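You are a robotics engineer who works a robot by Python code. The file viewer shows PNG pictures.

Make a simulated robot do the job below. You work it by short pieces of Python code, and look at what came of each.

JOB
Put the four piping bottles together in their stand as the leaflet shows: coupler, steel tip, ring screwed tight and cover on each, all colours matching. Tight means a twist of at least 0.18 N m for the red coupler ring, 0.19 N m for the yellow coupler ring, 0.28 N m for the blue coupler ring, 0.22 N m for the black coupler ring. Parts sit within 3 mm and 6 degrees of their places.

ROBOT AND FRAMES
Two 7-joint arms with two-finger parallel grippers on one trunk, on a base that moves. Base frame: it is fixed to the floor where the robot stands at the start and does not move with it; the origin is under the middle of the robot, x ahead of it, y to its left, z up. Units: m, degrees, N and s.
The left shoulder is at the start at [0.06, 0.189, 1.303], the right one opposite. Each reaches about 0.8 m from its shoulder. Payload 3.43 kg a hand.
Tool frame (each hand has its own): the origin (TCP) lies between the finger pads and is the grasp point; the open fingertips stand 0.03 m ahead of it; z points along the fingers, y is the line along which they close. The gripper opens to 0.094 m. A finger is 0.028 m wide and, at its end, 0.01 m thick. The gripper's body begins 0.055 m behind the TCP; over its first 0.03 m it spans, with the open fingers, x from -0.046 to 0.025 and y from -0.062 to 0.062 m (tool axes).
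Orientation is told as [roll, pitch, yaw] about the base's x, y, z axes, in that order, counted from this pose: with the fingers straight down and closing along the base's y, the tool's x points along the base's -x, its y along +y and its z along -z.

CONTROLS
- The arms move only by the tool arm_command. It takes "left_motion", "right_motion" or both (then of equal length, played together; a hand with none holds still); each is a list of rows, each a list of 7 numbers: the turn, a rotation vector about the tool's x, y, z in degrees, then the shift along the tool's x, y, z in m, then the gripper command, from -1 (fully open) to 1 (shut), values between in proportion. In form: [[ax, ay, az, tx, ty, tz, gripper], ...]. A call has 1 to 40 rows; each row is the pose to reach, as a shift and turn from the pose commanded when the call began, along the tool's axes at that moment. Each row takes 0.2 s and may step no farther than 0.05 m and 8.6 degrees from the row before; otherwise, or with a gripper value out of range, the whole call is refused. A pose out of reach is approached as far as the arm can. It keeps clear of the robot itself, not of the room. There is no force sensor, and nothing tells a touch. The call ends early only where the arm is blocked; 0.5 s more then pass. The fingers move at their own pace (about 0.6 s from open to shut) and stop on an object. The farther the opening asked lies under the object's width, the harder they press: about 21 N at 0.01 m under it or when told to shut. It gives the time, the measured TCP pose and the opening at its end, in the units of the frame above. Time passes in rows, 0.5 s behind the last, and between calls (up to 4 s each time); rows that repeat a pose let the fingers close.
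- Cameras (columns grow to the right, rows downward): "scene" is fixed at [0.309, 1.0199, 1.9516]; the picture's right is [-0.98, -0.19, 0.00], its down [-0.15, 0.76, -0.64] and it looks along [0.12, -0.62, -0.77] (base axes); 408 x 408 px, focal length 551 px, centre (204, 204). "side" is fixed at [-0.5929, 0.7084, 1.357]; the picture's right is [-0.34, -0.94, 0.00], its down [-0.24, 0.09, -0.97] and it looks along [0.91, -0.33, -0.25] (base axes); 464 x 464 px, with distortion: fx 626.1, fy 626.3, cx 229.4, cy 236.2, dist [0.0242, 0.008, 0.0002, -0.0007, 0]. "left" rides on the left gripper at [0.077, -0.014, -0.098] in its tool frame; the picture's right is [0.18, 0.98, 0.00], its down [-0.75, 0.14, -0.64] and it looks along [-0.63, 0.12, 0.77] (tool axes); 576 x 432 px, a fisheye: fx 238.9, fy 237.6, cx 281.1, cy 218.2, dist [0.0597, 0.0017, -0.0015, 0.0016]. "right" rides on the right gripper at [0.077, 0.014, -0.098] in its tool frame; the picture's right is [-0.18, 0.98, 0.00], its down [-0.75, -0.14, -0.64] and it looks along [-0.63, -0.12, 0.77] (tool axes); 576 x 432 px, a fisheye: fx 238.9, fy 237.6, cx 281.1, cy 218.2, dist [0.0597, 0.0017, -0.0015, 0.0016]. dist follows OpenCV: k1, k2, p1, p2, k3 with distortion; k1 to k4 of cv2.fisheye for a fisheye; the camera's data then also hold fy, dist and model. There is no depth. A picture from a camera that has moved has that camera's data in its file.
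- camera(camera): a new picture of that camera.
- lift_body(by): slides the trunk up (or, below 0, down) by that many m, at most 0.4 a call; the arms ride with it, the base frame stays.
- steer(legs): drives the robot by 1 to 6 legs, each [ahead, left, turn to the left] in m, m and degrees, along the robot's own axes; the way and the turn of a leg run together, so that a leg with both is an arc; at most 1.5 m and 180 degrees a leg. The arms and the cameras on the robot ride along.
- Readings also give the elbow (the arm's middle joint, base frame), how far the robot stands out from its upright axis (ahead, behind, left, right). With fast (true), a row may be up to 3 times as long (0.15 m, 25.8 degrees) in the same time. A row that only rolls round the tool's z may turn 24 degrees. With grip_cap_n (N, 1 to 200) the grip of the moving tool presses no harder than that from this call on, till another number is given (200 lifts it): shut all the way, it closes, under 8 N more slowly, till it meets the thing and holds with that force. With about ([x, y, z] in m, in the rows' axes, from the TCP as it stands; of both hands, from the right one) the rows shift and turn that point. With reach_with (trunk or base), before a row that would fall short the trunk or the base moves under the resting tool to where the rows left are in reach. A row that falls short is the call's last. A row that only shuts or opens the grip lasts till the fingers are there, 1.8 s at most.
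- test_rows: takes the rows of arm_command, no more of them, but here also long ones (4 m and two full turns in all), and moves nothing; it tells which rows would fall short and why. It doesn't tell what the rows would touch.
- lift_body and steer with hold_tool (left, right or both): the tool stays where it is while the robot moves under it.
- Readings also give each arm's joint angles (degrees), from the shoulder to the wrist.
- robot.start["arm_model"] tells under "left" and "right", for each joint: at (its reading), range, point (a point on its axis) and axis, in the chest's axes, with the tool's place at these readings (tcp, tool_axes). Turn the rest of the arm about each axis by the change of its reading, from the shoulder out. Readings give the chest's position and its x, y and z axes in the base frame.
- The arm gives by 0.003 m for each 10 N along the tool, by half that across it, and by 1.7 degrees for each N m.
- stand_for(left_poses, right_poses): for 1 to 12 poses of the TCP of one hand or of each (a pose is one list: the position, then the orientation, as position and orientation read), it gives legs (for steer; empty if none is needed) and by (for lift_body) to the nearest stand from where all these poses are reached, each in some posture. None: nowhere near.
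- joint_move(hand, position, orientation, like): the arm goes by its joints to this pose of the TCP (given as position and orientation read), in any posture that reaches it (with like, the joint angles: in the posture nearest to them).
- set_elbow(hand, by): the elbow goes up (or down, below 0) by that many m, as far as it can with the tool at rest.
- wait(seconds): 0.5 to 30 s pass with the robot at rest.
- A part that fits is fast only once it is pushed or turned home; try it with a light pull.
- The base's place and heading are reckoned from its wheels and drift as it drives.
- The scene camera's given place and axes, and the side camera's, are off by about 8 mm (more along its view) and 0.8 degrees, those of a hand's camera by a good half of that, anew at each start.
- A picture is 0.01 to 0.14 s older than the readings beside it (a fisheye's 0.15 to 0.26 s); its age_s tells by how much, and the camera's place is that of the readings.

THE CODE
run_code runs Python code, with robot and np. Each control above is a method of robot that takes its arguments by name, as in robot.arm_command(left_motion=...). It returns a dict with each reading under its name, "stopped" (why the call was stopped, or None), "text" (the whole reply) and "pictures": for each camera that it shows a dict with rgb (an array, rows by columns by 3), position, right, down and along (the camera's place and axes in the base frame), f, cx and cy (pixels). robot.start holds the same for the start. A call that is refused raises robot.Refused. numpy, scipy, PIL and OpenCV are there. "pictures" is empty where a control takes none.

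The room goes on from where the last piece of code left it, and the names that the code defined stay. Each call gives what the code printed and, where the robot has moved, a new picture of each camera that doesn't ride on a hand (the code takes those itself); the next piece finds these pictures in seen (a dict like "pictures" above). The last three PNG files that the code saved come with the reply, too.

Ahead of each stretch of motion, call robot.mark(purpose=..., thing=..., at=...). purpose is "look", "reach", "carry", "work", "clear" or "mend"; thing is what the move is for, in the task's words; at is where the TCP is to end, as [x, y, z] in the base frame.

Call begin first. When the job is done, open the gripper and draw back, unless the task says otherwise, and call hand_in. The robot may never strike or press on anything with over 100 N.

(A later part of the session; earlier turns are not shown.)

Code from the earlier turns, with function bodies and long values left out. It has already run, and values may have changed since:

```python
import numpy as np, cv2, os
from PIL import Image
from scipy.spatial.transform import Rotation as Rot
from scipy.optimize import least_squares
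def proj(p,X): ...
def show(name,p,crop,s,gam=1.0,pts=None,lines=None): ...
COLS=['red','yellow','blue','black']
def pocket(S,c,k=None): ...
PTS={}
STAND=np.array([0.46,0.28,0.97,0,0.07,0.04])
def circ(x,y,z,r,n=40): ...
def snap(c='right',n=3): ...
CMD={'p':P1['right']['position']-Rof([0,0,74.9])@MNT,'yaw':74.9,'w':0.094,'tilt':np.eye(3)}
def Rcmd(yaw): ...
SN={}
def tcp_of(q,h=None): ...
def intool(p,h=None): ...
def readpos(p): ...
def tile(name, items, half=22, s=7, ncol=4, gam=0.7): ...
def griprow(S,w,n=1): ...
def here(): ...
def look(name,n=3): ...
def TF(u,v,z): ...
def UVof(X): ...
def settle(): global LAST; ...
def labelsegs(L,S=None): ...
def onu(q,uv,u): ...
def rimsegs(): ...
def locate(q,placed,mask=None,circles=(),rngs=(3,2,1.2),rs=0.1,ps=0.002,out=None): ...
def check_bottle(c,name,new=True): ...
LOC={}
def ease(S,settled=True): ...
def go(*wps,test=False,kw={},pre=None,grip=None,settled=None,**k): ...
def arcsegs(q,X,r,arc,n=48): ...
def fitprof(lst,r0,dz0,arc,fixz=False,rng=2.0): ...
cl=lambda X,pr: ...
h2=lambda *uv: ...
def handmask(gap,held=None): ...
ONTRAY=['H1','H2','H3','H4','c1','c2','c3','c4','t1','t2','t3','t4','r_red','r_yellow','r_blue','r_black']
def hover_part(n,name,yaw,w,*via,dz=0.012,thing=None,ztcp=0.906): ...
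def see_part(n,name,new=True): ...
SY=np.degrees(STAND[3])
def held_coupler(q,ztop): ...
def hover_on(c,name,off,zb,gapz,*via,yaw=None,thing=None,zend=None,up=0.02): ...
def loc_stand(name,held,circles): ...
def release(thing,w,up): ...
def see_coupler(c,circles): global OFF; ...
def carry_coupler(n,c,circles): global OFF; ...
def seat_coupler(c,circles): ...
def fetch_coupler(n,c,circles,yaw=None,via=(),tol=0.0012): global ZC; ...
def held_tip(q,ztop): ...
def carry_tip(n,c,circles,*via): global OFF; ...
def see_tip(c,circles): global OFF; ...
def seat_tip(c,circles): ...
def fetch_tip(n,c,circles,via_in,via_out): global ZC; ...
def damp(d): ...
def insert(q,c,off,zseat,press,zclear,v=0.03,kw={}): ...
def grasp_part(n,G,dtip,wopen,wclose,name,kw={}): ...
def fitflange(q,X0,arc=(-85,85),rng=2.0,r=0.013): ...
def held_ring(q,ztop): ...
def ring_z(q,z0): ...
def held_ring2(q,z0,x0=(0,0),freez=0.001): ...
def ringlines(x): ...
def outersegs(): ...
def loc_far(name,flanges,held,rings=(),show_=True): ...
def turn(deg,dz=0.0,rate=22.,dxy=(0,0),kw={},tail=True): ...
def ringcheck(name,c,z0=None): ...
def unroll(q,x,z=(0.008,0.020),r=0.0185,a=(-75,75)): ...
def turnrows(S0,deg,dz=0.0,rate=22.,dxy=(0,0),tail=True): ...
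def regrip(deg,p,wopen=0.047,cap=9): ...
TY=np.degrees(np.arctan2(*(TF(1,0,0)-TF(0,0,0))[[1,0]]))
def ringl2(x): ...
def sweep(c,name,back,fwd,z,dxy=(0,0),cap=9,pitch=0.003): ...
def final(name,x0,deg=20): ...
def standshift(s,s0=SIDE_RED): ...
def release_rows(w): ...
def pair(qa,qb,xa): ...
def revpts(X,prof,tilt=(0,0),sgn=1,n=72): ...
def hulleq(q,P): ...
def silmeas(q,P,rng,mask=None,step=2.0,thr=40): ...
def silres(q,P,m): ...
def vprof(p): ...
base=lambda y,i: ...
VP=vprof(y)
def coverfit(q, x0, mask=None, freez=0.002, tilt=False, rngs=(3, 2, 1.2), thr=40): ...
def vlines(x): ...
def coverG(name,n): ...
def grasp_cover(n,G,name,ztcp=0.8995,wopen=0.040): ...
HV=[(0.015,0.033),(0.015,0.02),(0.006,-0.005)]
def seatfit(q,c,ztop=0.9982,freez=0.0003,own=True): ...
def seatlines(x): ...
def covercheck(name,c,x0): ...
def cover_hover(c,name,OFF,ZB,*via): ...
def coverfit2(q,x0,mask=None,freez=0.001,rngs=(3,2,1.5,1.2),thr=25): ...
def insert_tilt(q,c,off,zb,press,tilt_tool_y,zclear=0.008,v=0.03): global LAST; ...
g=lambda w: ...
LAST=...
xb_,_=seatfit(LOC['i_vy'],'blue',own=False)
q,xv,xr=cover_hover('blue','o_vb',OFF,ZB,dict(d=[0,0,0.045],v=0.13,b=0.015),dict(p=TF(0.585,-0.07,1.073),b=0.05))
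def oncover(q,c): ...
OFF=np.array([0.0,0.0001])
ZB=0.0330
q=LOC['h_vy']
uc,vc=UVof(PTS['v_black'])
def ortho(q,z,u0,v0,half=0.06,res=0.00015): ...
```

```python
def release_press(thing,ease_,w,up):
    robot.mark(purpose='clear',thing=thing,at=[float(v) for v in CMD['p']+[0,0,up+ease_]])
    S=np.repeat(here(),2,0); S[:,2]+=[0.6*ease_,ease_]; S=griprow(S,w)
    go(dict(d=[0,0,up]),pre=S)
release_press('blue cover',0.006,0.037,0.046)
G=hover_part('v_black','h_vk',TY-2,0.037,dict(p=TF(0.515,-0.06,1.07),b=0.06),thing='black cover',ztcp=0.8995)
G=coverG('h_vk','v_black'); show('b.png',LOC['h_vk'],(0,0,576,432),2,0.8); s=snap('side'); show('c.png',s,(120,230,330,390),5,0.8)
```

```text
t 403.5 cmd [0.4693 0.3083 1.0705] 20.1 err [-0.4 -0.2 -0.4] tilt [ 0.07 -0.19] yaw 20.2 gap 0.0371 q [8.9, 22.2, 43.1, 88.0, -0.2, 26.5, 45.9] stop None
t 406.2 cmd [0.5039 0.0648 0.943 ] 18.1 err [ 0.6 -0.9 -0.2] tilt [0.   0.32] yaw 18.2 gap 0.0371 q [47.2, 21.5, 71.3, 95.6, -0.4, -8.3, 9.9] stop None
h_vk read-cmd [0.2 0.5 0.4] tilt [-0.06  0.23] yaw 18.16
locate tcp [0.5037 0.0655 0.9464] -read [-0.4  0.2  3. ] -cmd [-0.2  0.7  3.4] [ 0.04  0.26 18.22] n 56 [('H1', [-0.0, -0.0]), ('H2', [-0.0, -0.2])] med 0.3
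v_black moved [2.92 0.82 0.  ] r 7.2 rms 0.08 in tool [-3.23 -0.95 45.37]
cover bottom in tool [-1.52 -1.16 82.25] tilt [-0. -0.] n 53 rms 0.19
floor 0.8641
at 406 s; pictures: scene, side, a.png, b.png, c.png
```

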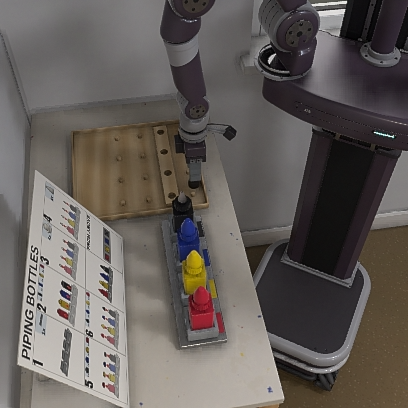

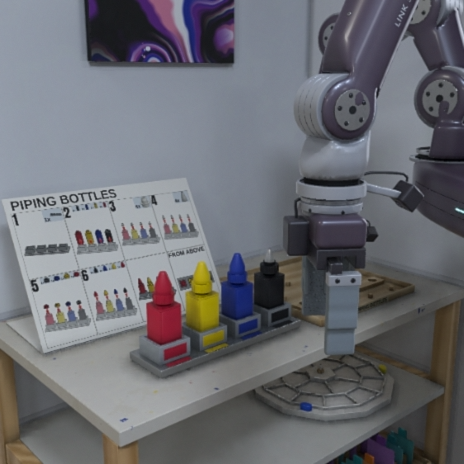

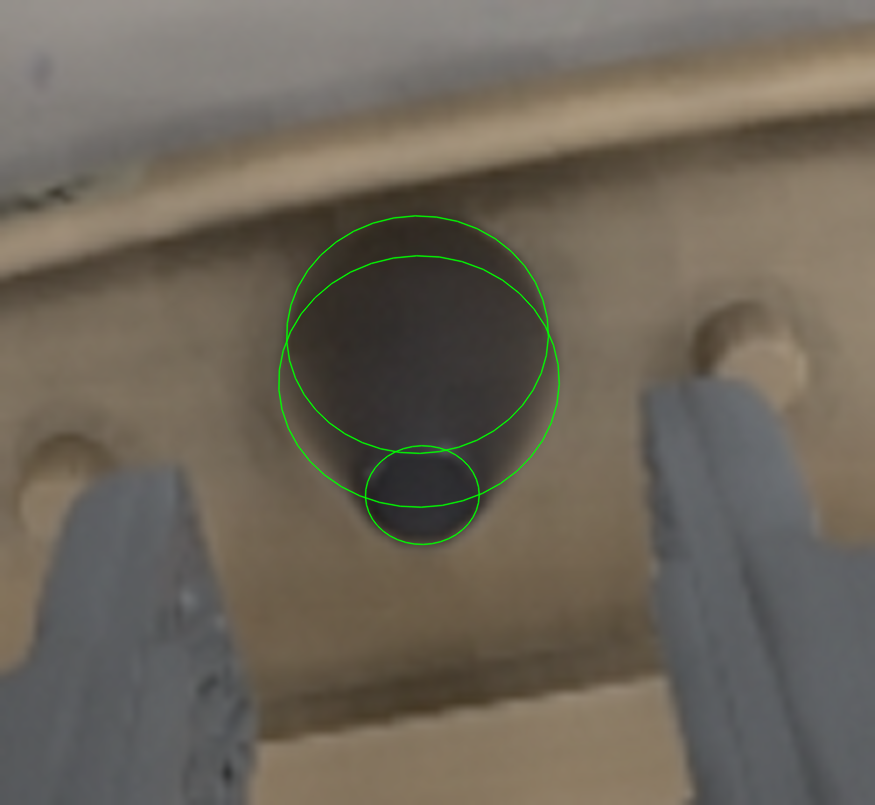

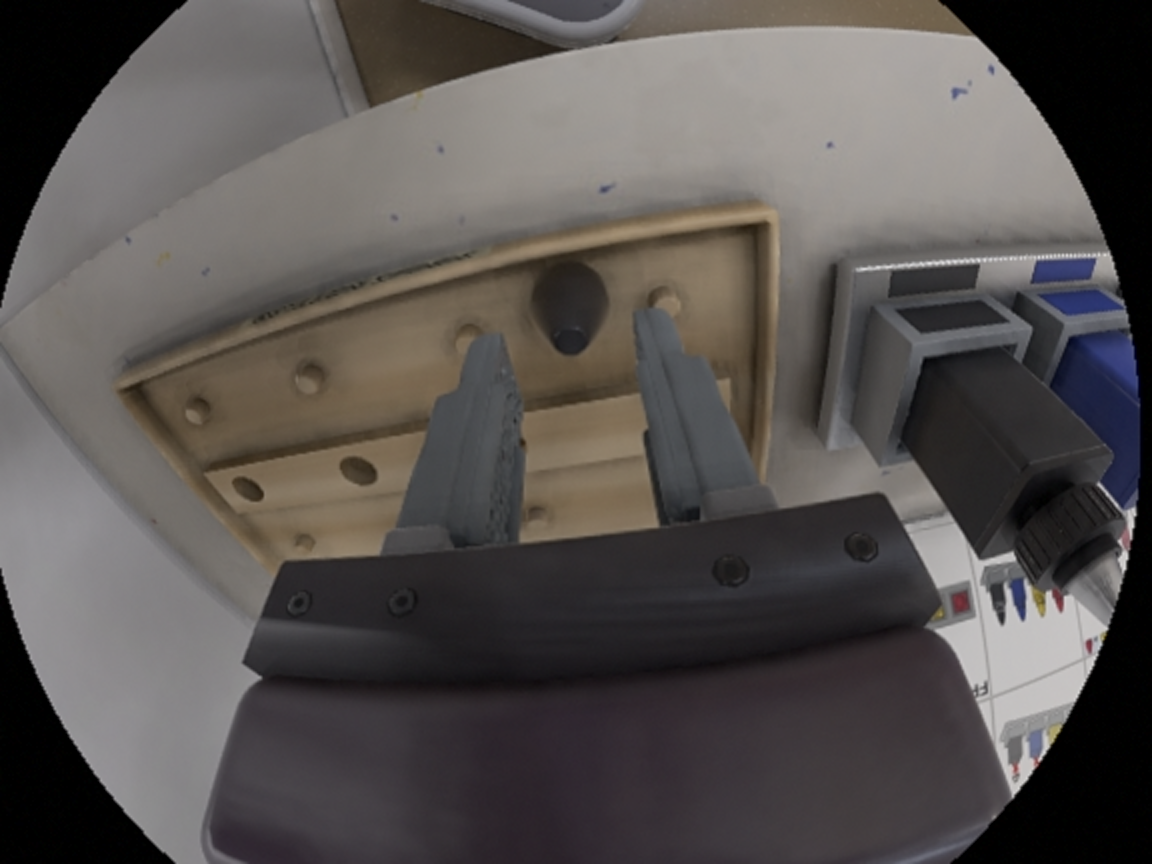

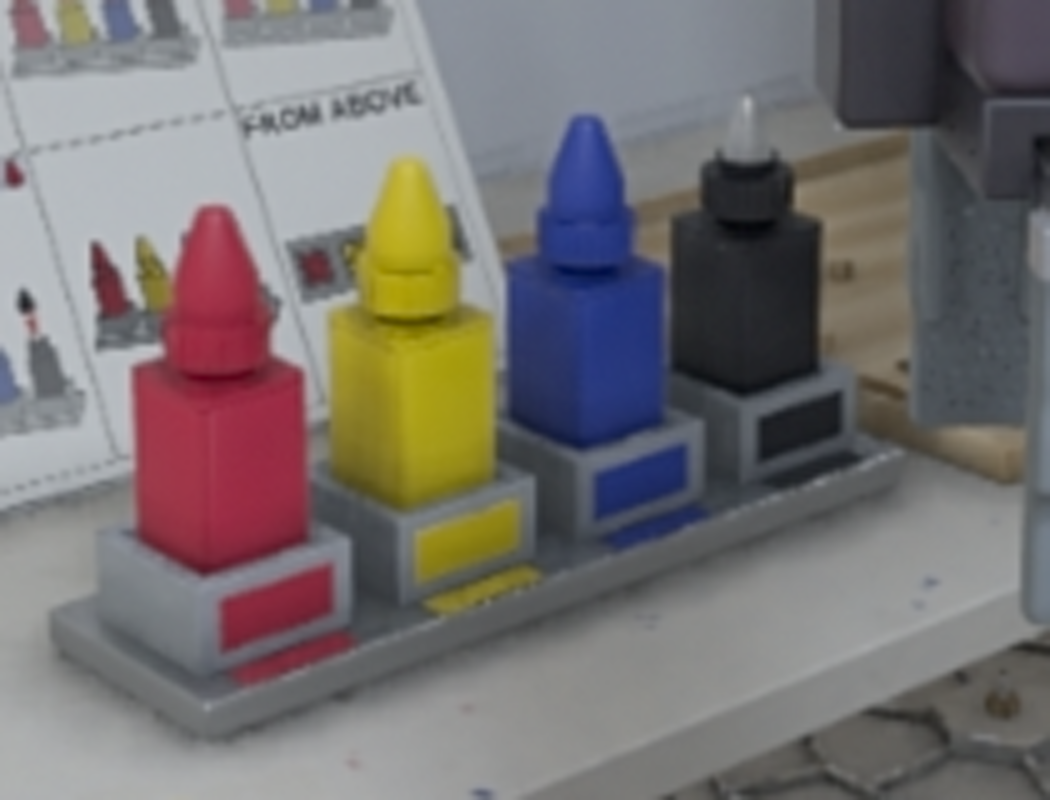

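```python
q=LOC['h_vk']; t,Rt=tcp_of(q)
x,m=coverfit(q,np.array([-0.001,-0.0011,0.080]),handmask(0.037),freez=0.01)
t=t.copy(); t[2]=0.9457; X=t+Rt@np.array([-0.0010,-0.0013,0.0805]); X[2]=0.902
xv=grasp_cover('v_black',(X,t),'g_vk',wopen=0.037)
xv2,m=coverfit2(LOC['g_vk'],np.r_[xv[:3],0,0],handmask(LAST['right_finger_gap']))
```

```text
cover bottom in tool [-1.55 -1.17 82.32] tilt [-0. -0.] n 52 rms 0.17
t 407.9 cmd [0.5047 0.0645 0.8995] 18.1 err [-1.5 -1.7 -2.5] tilt [-0.12  0.38] yaw 18.2 gap 0.0302 q [47.5, 32.4, 73.0, 86.1, -0.1, -11.3, 9.3] stop None
g_vk read-cmd [-1.5 -0.9 -2.9] tilt [-0.12  0.33] yaw 18.21
locate tcp [0.504  0.0653 0.8959] -read [ 0.8  1.7 -0.7] -cmd [-0.7  0.8 -3.6] [-0.04  0.34 18.26] n 36 [] med 0.41
expected top in tool [-0.39 -0.94 -6.09]
cover bottom in tool [-5.05 -0.07 36.53] tilt [ 0. -0.] n 29 rms 0.23
cover bottom in tool [-3.26  0.48 31.53] tilt [ 4.64 -1.51] n 46 rms 0.12
at 408 s; pictures: scene, side, a.png
```

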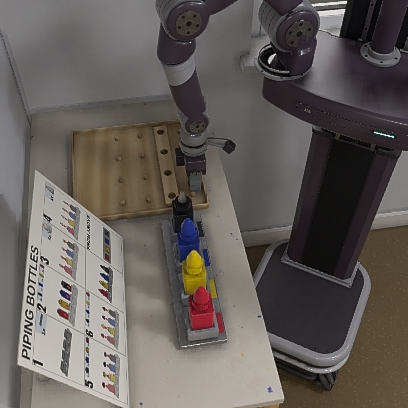

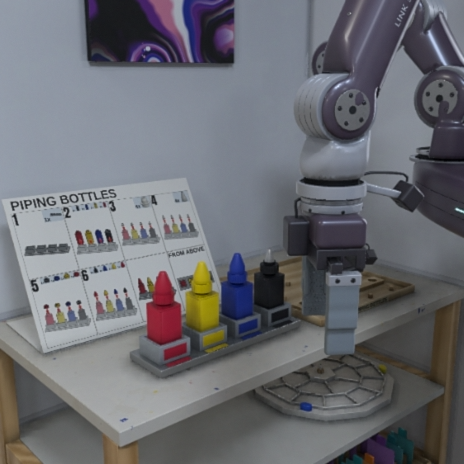

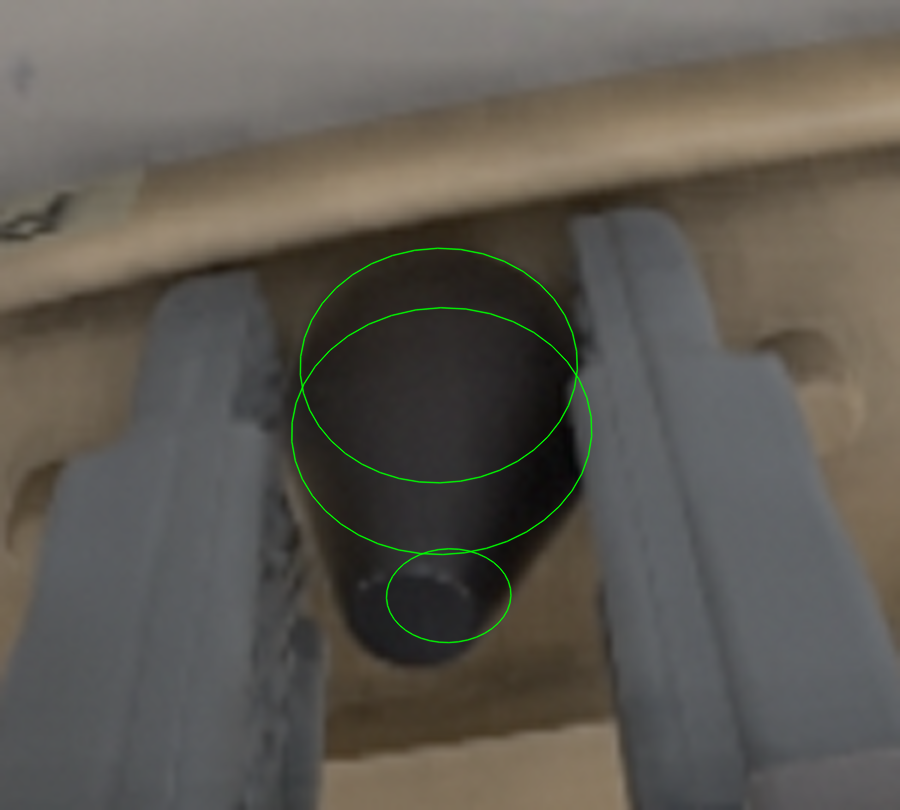

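```python
q=LOC['g_vk']; xv2,m=coverfit2(q,np.r_[-0.001,0.0003,0.031,0,-0.09],handmask(LAST['right_finger_gap']),freez=0.0003)
show('a.png',intool(q),(215,120,365,255),6,0.5,lines=vlines(xv2))
# where the cover stood before, in this picture's tool frame, by the tray's own edges
Image.fromarray(np.hstack([ortho(LOC['h_vk'],0.876,uc,vc),ortho(LOC['g_vk'],0.876,uc,vc)])).save('b.png')
print(UVof(tcp_of(q)[0])-[uc,vc], UVof(readpos(SN['g_vk']))-[uc,vc])
```

```text
cover bottom in tool [-2.4   0.91 30.68] tilt [ 0.4  -5.74] n 67 rms 0.11
[0.0002383  0.00046833] [-0.00107133 -0.00083222]
at 408 s; pictures: a.png, b.png
```

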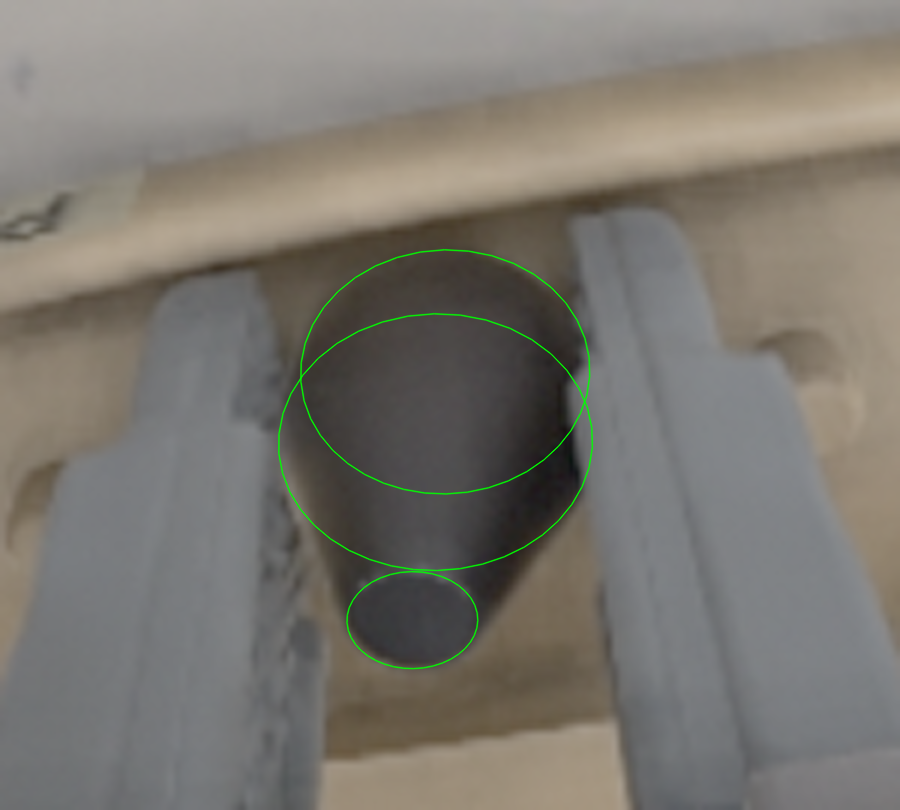

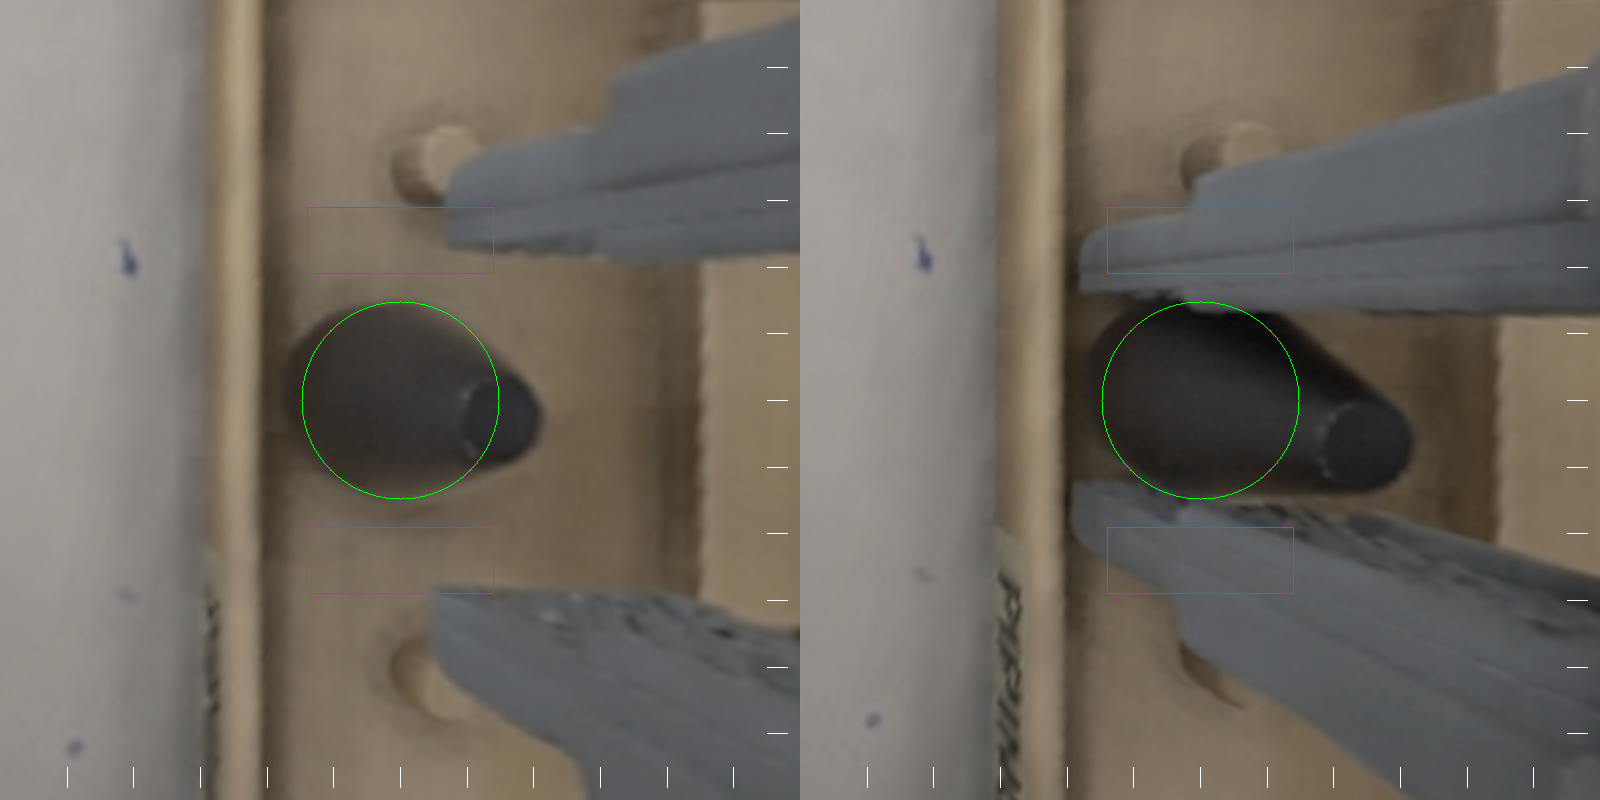

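```python
tgt=CMD['p']+Rcmd(CMD['yaw'])@np.array([-0.0008,0.0005,-0.0040])
robot.mark(purpose='mend',thing='black cover',at=[float(v) for v in tgt])
S=griprow(here(),0.036)[1:]
go(dict(p=tgt,v=0.02),pre=S,grip=0.0,kw={'grip_cap_n':5})
q=look('g_vk2'); q=locate(q,COLS,handmask(LAST['right_finger_gap'],HV),circles=ONTRAY,rngs=(3,2,1.5),ps=0.0015); LOC['g_vk2']=q
xv2,m=coverfit2(q,np.r_[-0.001,0.0002,tcp_of(q)[0][2]-0.8652,0,0],handmask(LAST['right_finger_gap']),freez=0.0003)
show('a.png',intool(q),(215,120,365,255),6,0.5,lines=vlines(xv2))
```

```text
t 409.7 cmd [0.5053 0.0653 0.9035] 18.1 err [-0.9 -2.3 -2. ] tilt [-0.25 -0.19] yaw 18.3 gap 0.0302 q [47.3, 31.3, 72.9, 87.0, 1.2, -11.3, 8.2] stop None
g_vk2 read-cmd [-0.4 -1.6 -2.7] tilt [-0.19 -0.2 ] yaw 18.12
locate tcp [0.5055 0.0659 0.9004] -read [ 0.6  2.2 -0.3] -cmd [ 0.2  0.6 -3.1] [-0.26 -0.14 18.19] n 36 [] med 0.31
cover bottom in tool [-0.33  0.83 35.26] tilt [ 0.06 -3.52] n 70 rms 0.12
at 410 s; pictures: scene, side, a.png
```

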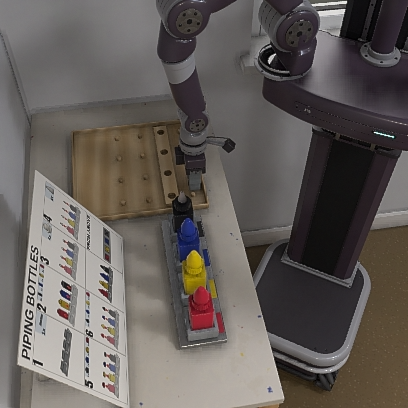

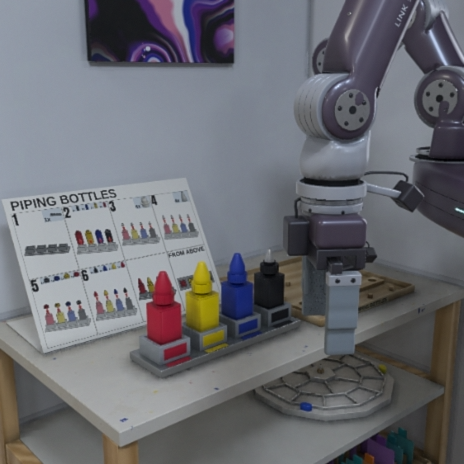

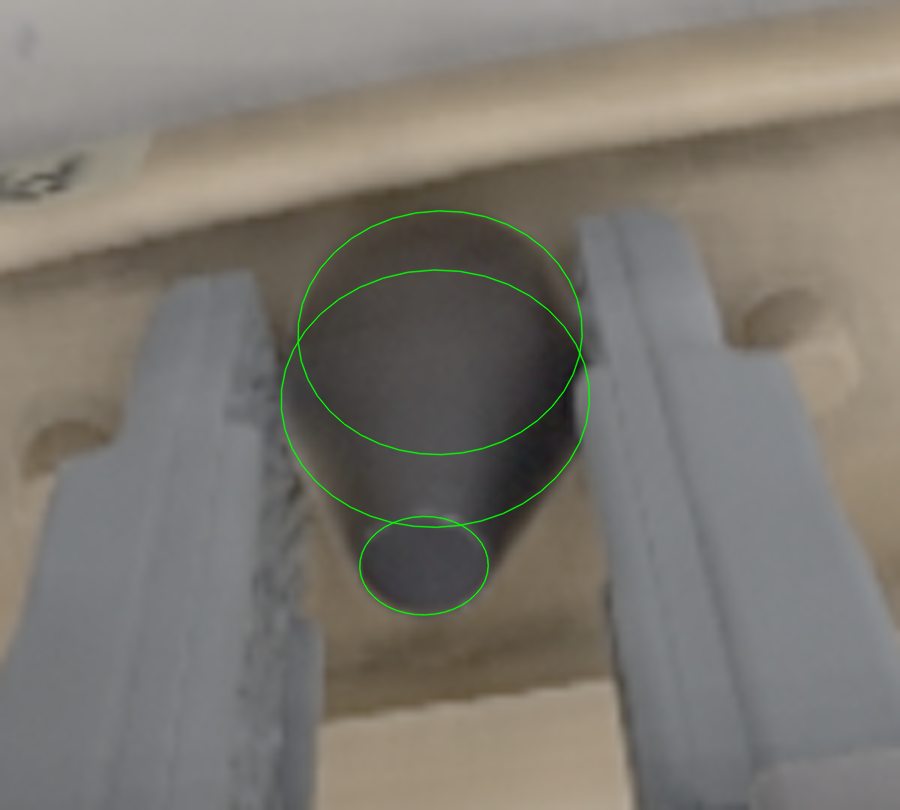

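```python
xk_,_=seatfit(LOC['i_vb'],'black',own=False); PTS['n_black'][:2]=0.5*(xk_[:2]+pocket(STAND,'black')[:2])
OFF=np.array([-0.0002,0.0006]); ZB=0.035
tgt=PTS['n_black']+[0,0,0.041]-Rcmd(SY)@np.r_[OFF,ZB]
robot.mark(purpose='carry',thing='black cover',at=[float(tgt[0]),float(tgt[1]),1.027])
go(dict(d=[0,0,0.06],v=0.13,b=0.02),dict(p=TF(0.51,-0.075,1.075),b=0.045),dict(p=tgt+[0,0,0.014],yaw=SY,b=0.025),dict(p=tgt,v=0.08),kw={'grip_cap_n':200})
look('o_vk'); q=loc_stand('o_vk',HV,[]); t,Rt=tcp_of(q)
xv,m=coverfit2(q,np.r_[OFF,ZB,0,-0.06],handmask(LAST['right_finger_gap']),freez=0.0002)
xr,mr=seatfit(q,'black'); print('ring in tool',((xr-t)@Rt*1e3).round(2))
show('a.png',q,(225,90,350,235),7,0.5,lines=seatlines(xr)+[(l@Rt.T+t,(0,255,255)) for l in vlines(xv)])
```

```text
black ring top [0.4977 0.2291 0.9982] moved [-1.55  1.3 ] vs pocket [-1.25  0.74] rms 0.12
t 412.4 cmd [0.4983 0.2281 1.0617] 20.1 err [-0.2  0.  -4.2] tilt [-0.09 -0.03] yaw 19.8 gap 0.0293 q [19.5, 15.5, 48.1, 98.5, -0.2, 17.8, 35.6] stop None
o_vk read-cmd [-0.3  0.7 -3.7] tilt [-0.04 -0.05] yaw 20.03
locate tcp [0.498  0.2278 1.0614] -read [-0.1 -1.   3.5] -cmd [-0.3 -0.3 -0.3] [-0.22 -0.   19.91] n 132 [('H1', [-0.1, -0.2]), ('H2', [-0.2, -0.2]), ('H3', [-0.3, -0.3]), ('H4', [-0.6, -0.4])] med 0.54
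cover bottom in tool [ 0.39  0.37 34.46] tilt [-0.43 -2.25] n 74 rms 0.22
black ring top [0.4984 0.2283 0.9982] moved [ 0.1  -0.39] vs pocket [-0.52 -0.02] rms 0.07
ring in tool [-0.58  0.63 63.23]
at 412 s; pictures: scene, side, a.png
```

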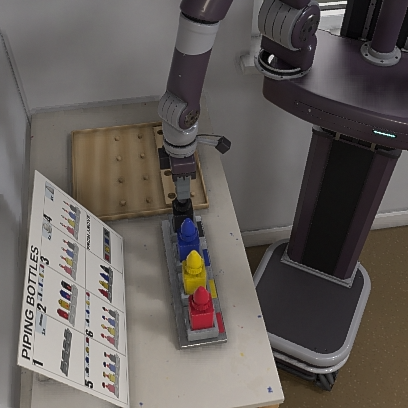

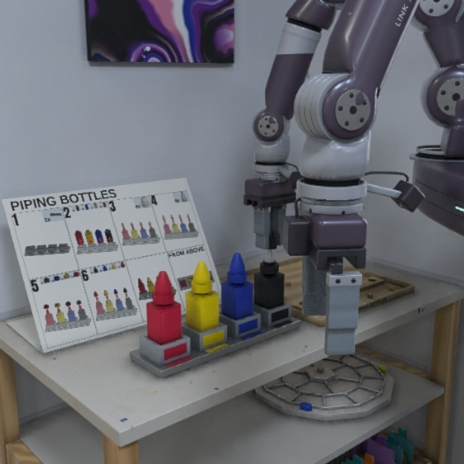

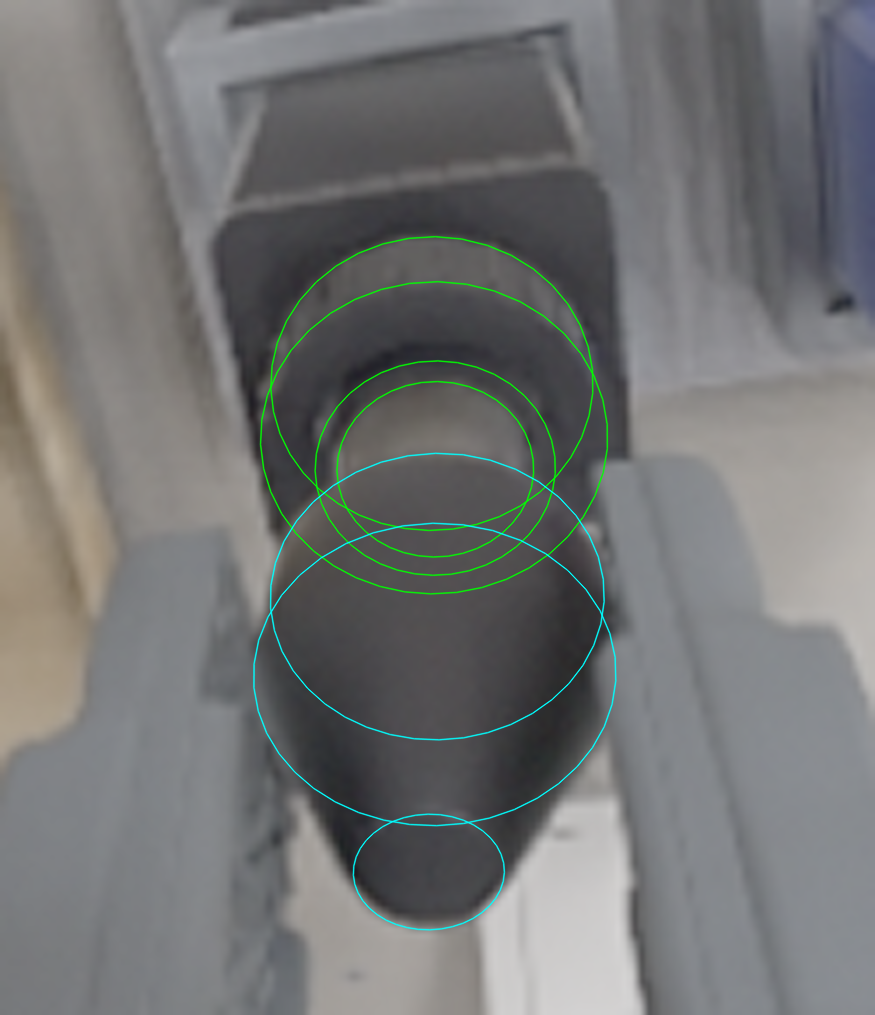

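```python
settle()
look('o_vk2'); q=loc_stand('o_vk2',HV,[]); t,Rt=tcp_of(q)
xv,m=coverfit2(q,np.r_[OFF,ZB,0,-0.04],handmask(LAST['right_finger_gap']),freez=0.0002)
xr,mr=seatfit(q,'black'); print('ring in tool',((xr-t)@Rt*1e3).round(2))
show('a.png',q,(225,90,350,235),7,0.5,lines=seatlines(xr)+[(l@Rt.T+t,(0,255,255)) for l in vlines(xv)])
```

```text
settled err [-0.2  0.1 -4. ] tilt [ 0.03 -0.09] 19.8 [19.5, 15.5, 48.1, 98.5, -0.2, 17.8, 35.6] 0.0293
o_vk2 read-cmd [-0.3  0.7 -3.5] tilt [-0.02 -0.07] yaw 20.01
locate tcp [0.4982 0.2292 1.059 ] -read [0.2 0.3 0.8] -cmd [-0.2  1.1 -2.7] [-0.1  -0.07 19.9 ] n 129 [('H1', [-0.1, -0.1]), ('H2', [-0.2, -0.3]), ('H3', [-0.3, -0.3]), ('H4', [-0.7, -0.4])] med 0.45
cover bottom in tool [ 0.25  0.41 34.48] tilt [-0.21 -2.36] n 73 rms 0.25
black ring top [0.4986 0.2283 0.9982] moved [ 0.24 -0.39] vs pocket [-0.38 -0.02] rms 0.2
ring in tool [-0.   -0.79 60.82]
at 413 s; pictures: scene, side, a.png
```

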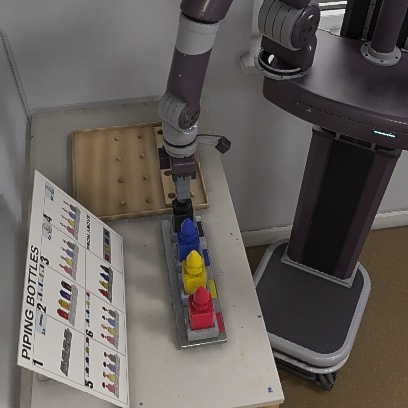

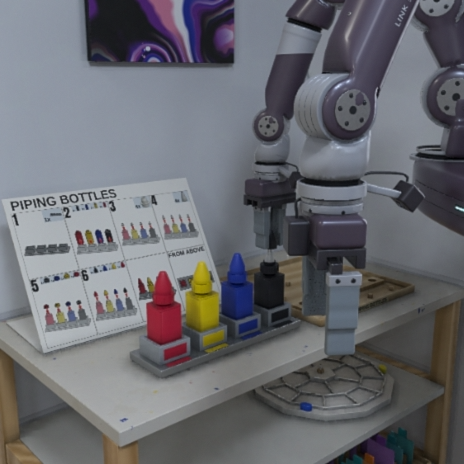

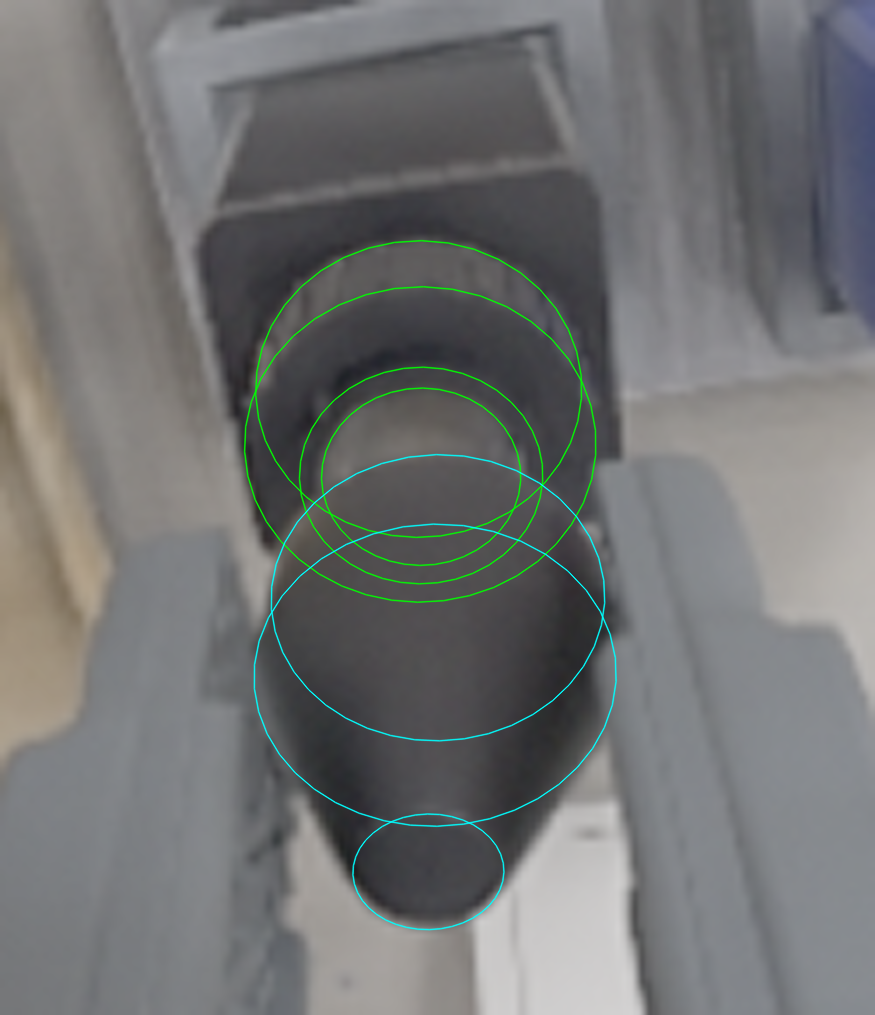

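```python
PTS['n_black'][:2]=xr[:2]
OFF=np.array([0.0002,0.0004]); ZB=0.0343
robot.mark(purpose='work',thing='black cover',at=[float(xr[0]),float(xr[1]),1.026])
insert_tilt(q,'black',OFF,ZB,0.0058,-2.3)
q=covercheck('i_vk','black',np.r_[OFF,ZB])
```

```text
shift [ 0.58 -1.03  0.  ] comp [-0.47  1.29 -0.01] drop 38.8 [-2.16 -0.79  0.  ]
t 415.0 err [ 0.1 -2.5  4.1] [-2.0, 0.0, 19.7] 0.0292 None
i_vk read-cmd [ 0.5 -0.9  4.3] tilt [-1.92 -0.76] yaw 19.67
locate tcp [0.4981 0.2295 1.0257] -read [-0.7  1.   1.2] -cmd [-0.1  0.1  5.5] [-2.1  -0.11 19.73] n 119 [('H1', [-0.0, -0.1]), ('H2', [-0.1, -0.3]), ('H3', [-0.3, -0.4]), ('H4', [-0.6, -0.5])] med 0.53
cover bottom in tool [ 0.42 -0.26 33.76] tilt [ 0. -0.] n 55 rms 0.24
cover bottom z 0.9919 neck in tool [ 0.07  0.23 40.03]
at 415 s; pictures: scene, side, b.png, a.png, c.png
```

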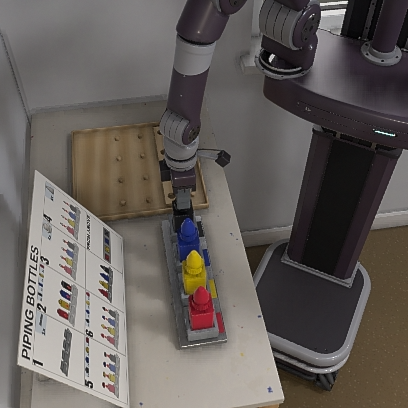

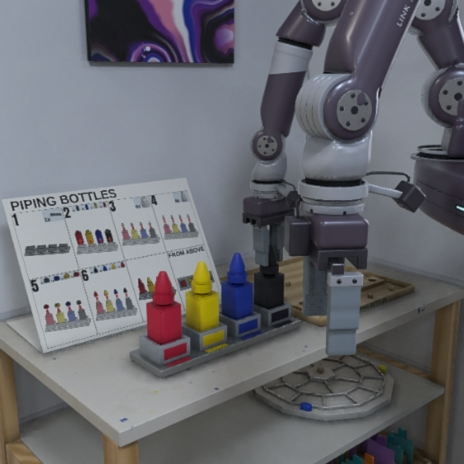

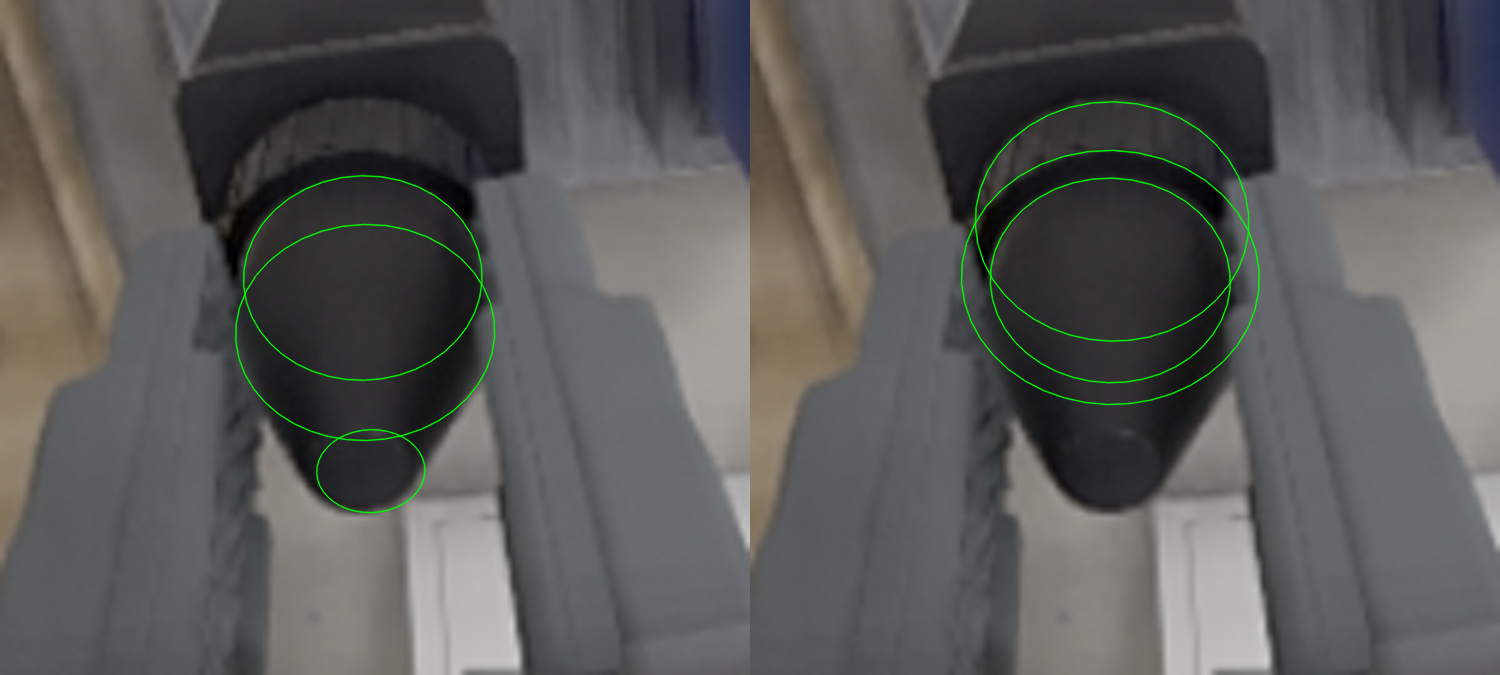

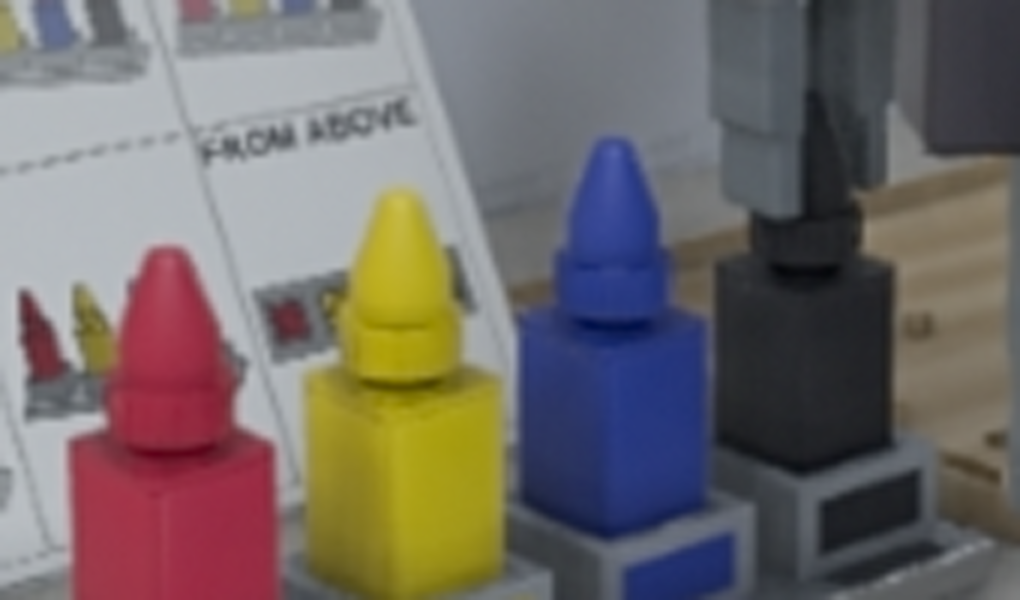

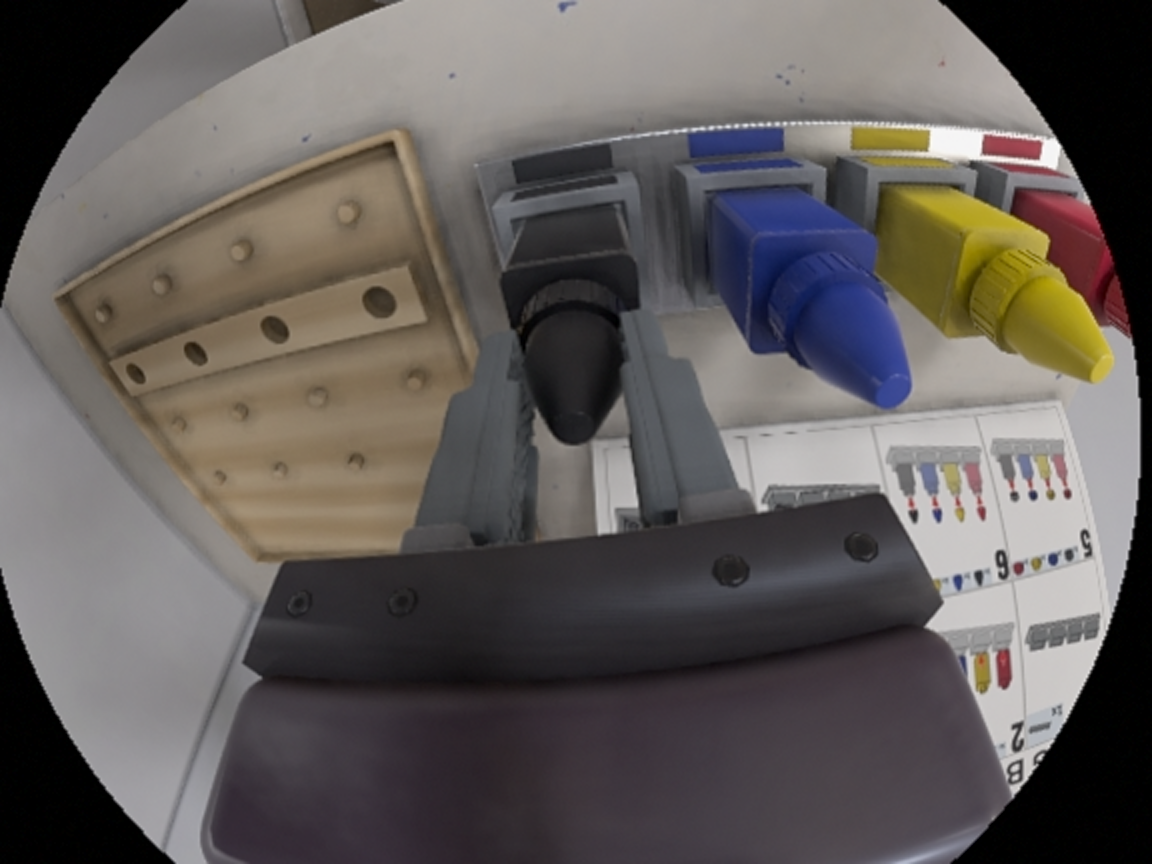

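```python
end=TF(0.515,0.075,1.15)
robot.mark(purpose='clear',thing='black cover',at=[float(v) for v in end])
Rr=Rot.from_rotvec(np.radians(CMD['tilt'])).as_matrix()@Rcmd(CMD['yaw'])
LAST=r=robot.arm_command(right_motion=[[0,0,0,0,0,-0.003,g(CMD['w'])],[0,0,0,0,0,-0.005,g(CMD['w'])],[0,0,0,0,0,-0.005,g(0.046)]]); CMD['p']=CMD['p']-Rr[:,2]*0.005; CMD['w']=0.046
go(dict(d=[0,0,0.065],w=0.06,b=0.02),dict(p=end,w=0.094))
look('end'); q=loc_stand('end',None,[])
show('a.png',q,(150,40,576,300),3.5,0.75)
s=snap('side'); show('b.png',s,(120,230,330,390),5,0.8); standshift(s)
s2=snap('scene'); show('c.png',s2,(0,0,408,408),2.5,0.8)
```

```text
t 418.4 cmd [0.4578 0.2476 1.15  ] 20.1 err [ 0.3 -2.2 -3.1] tilt [0.06 0.13] yaw 19.8 gap 0.0928 q [11.7, 3.1, 40.4, 105.6, 0.2, 31.0, 43.1] stop None
end read-cmd [ 0.6 -1.2 -2.4] tilt [-0.05  0.18] yaw 19.93
locate tcp [0.4576 0.2482 1.1496] -read [-0.8  1.9  2. ] -cmd [-0.2  0.7 -0.4] [-0.06  0.19 19.9 ] n 131 [('H1', [0.0, 0.1]), ('H2', [-0.1, -0.0]), ('H3', [-0.2, -0.2]), ('H4', [-0.5, -0.3])] med 0.45
stand shift px [(0.988, [-0.07999999821186066, 0.10000000149011612]), (0.995, [-0.07000000029802322, -0.009999999776482582])]
at 418 s; pictures: scene, side, a.png, b.png, c.png
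```

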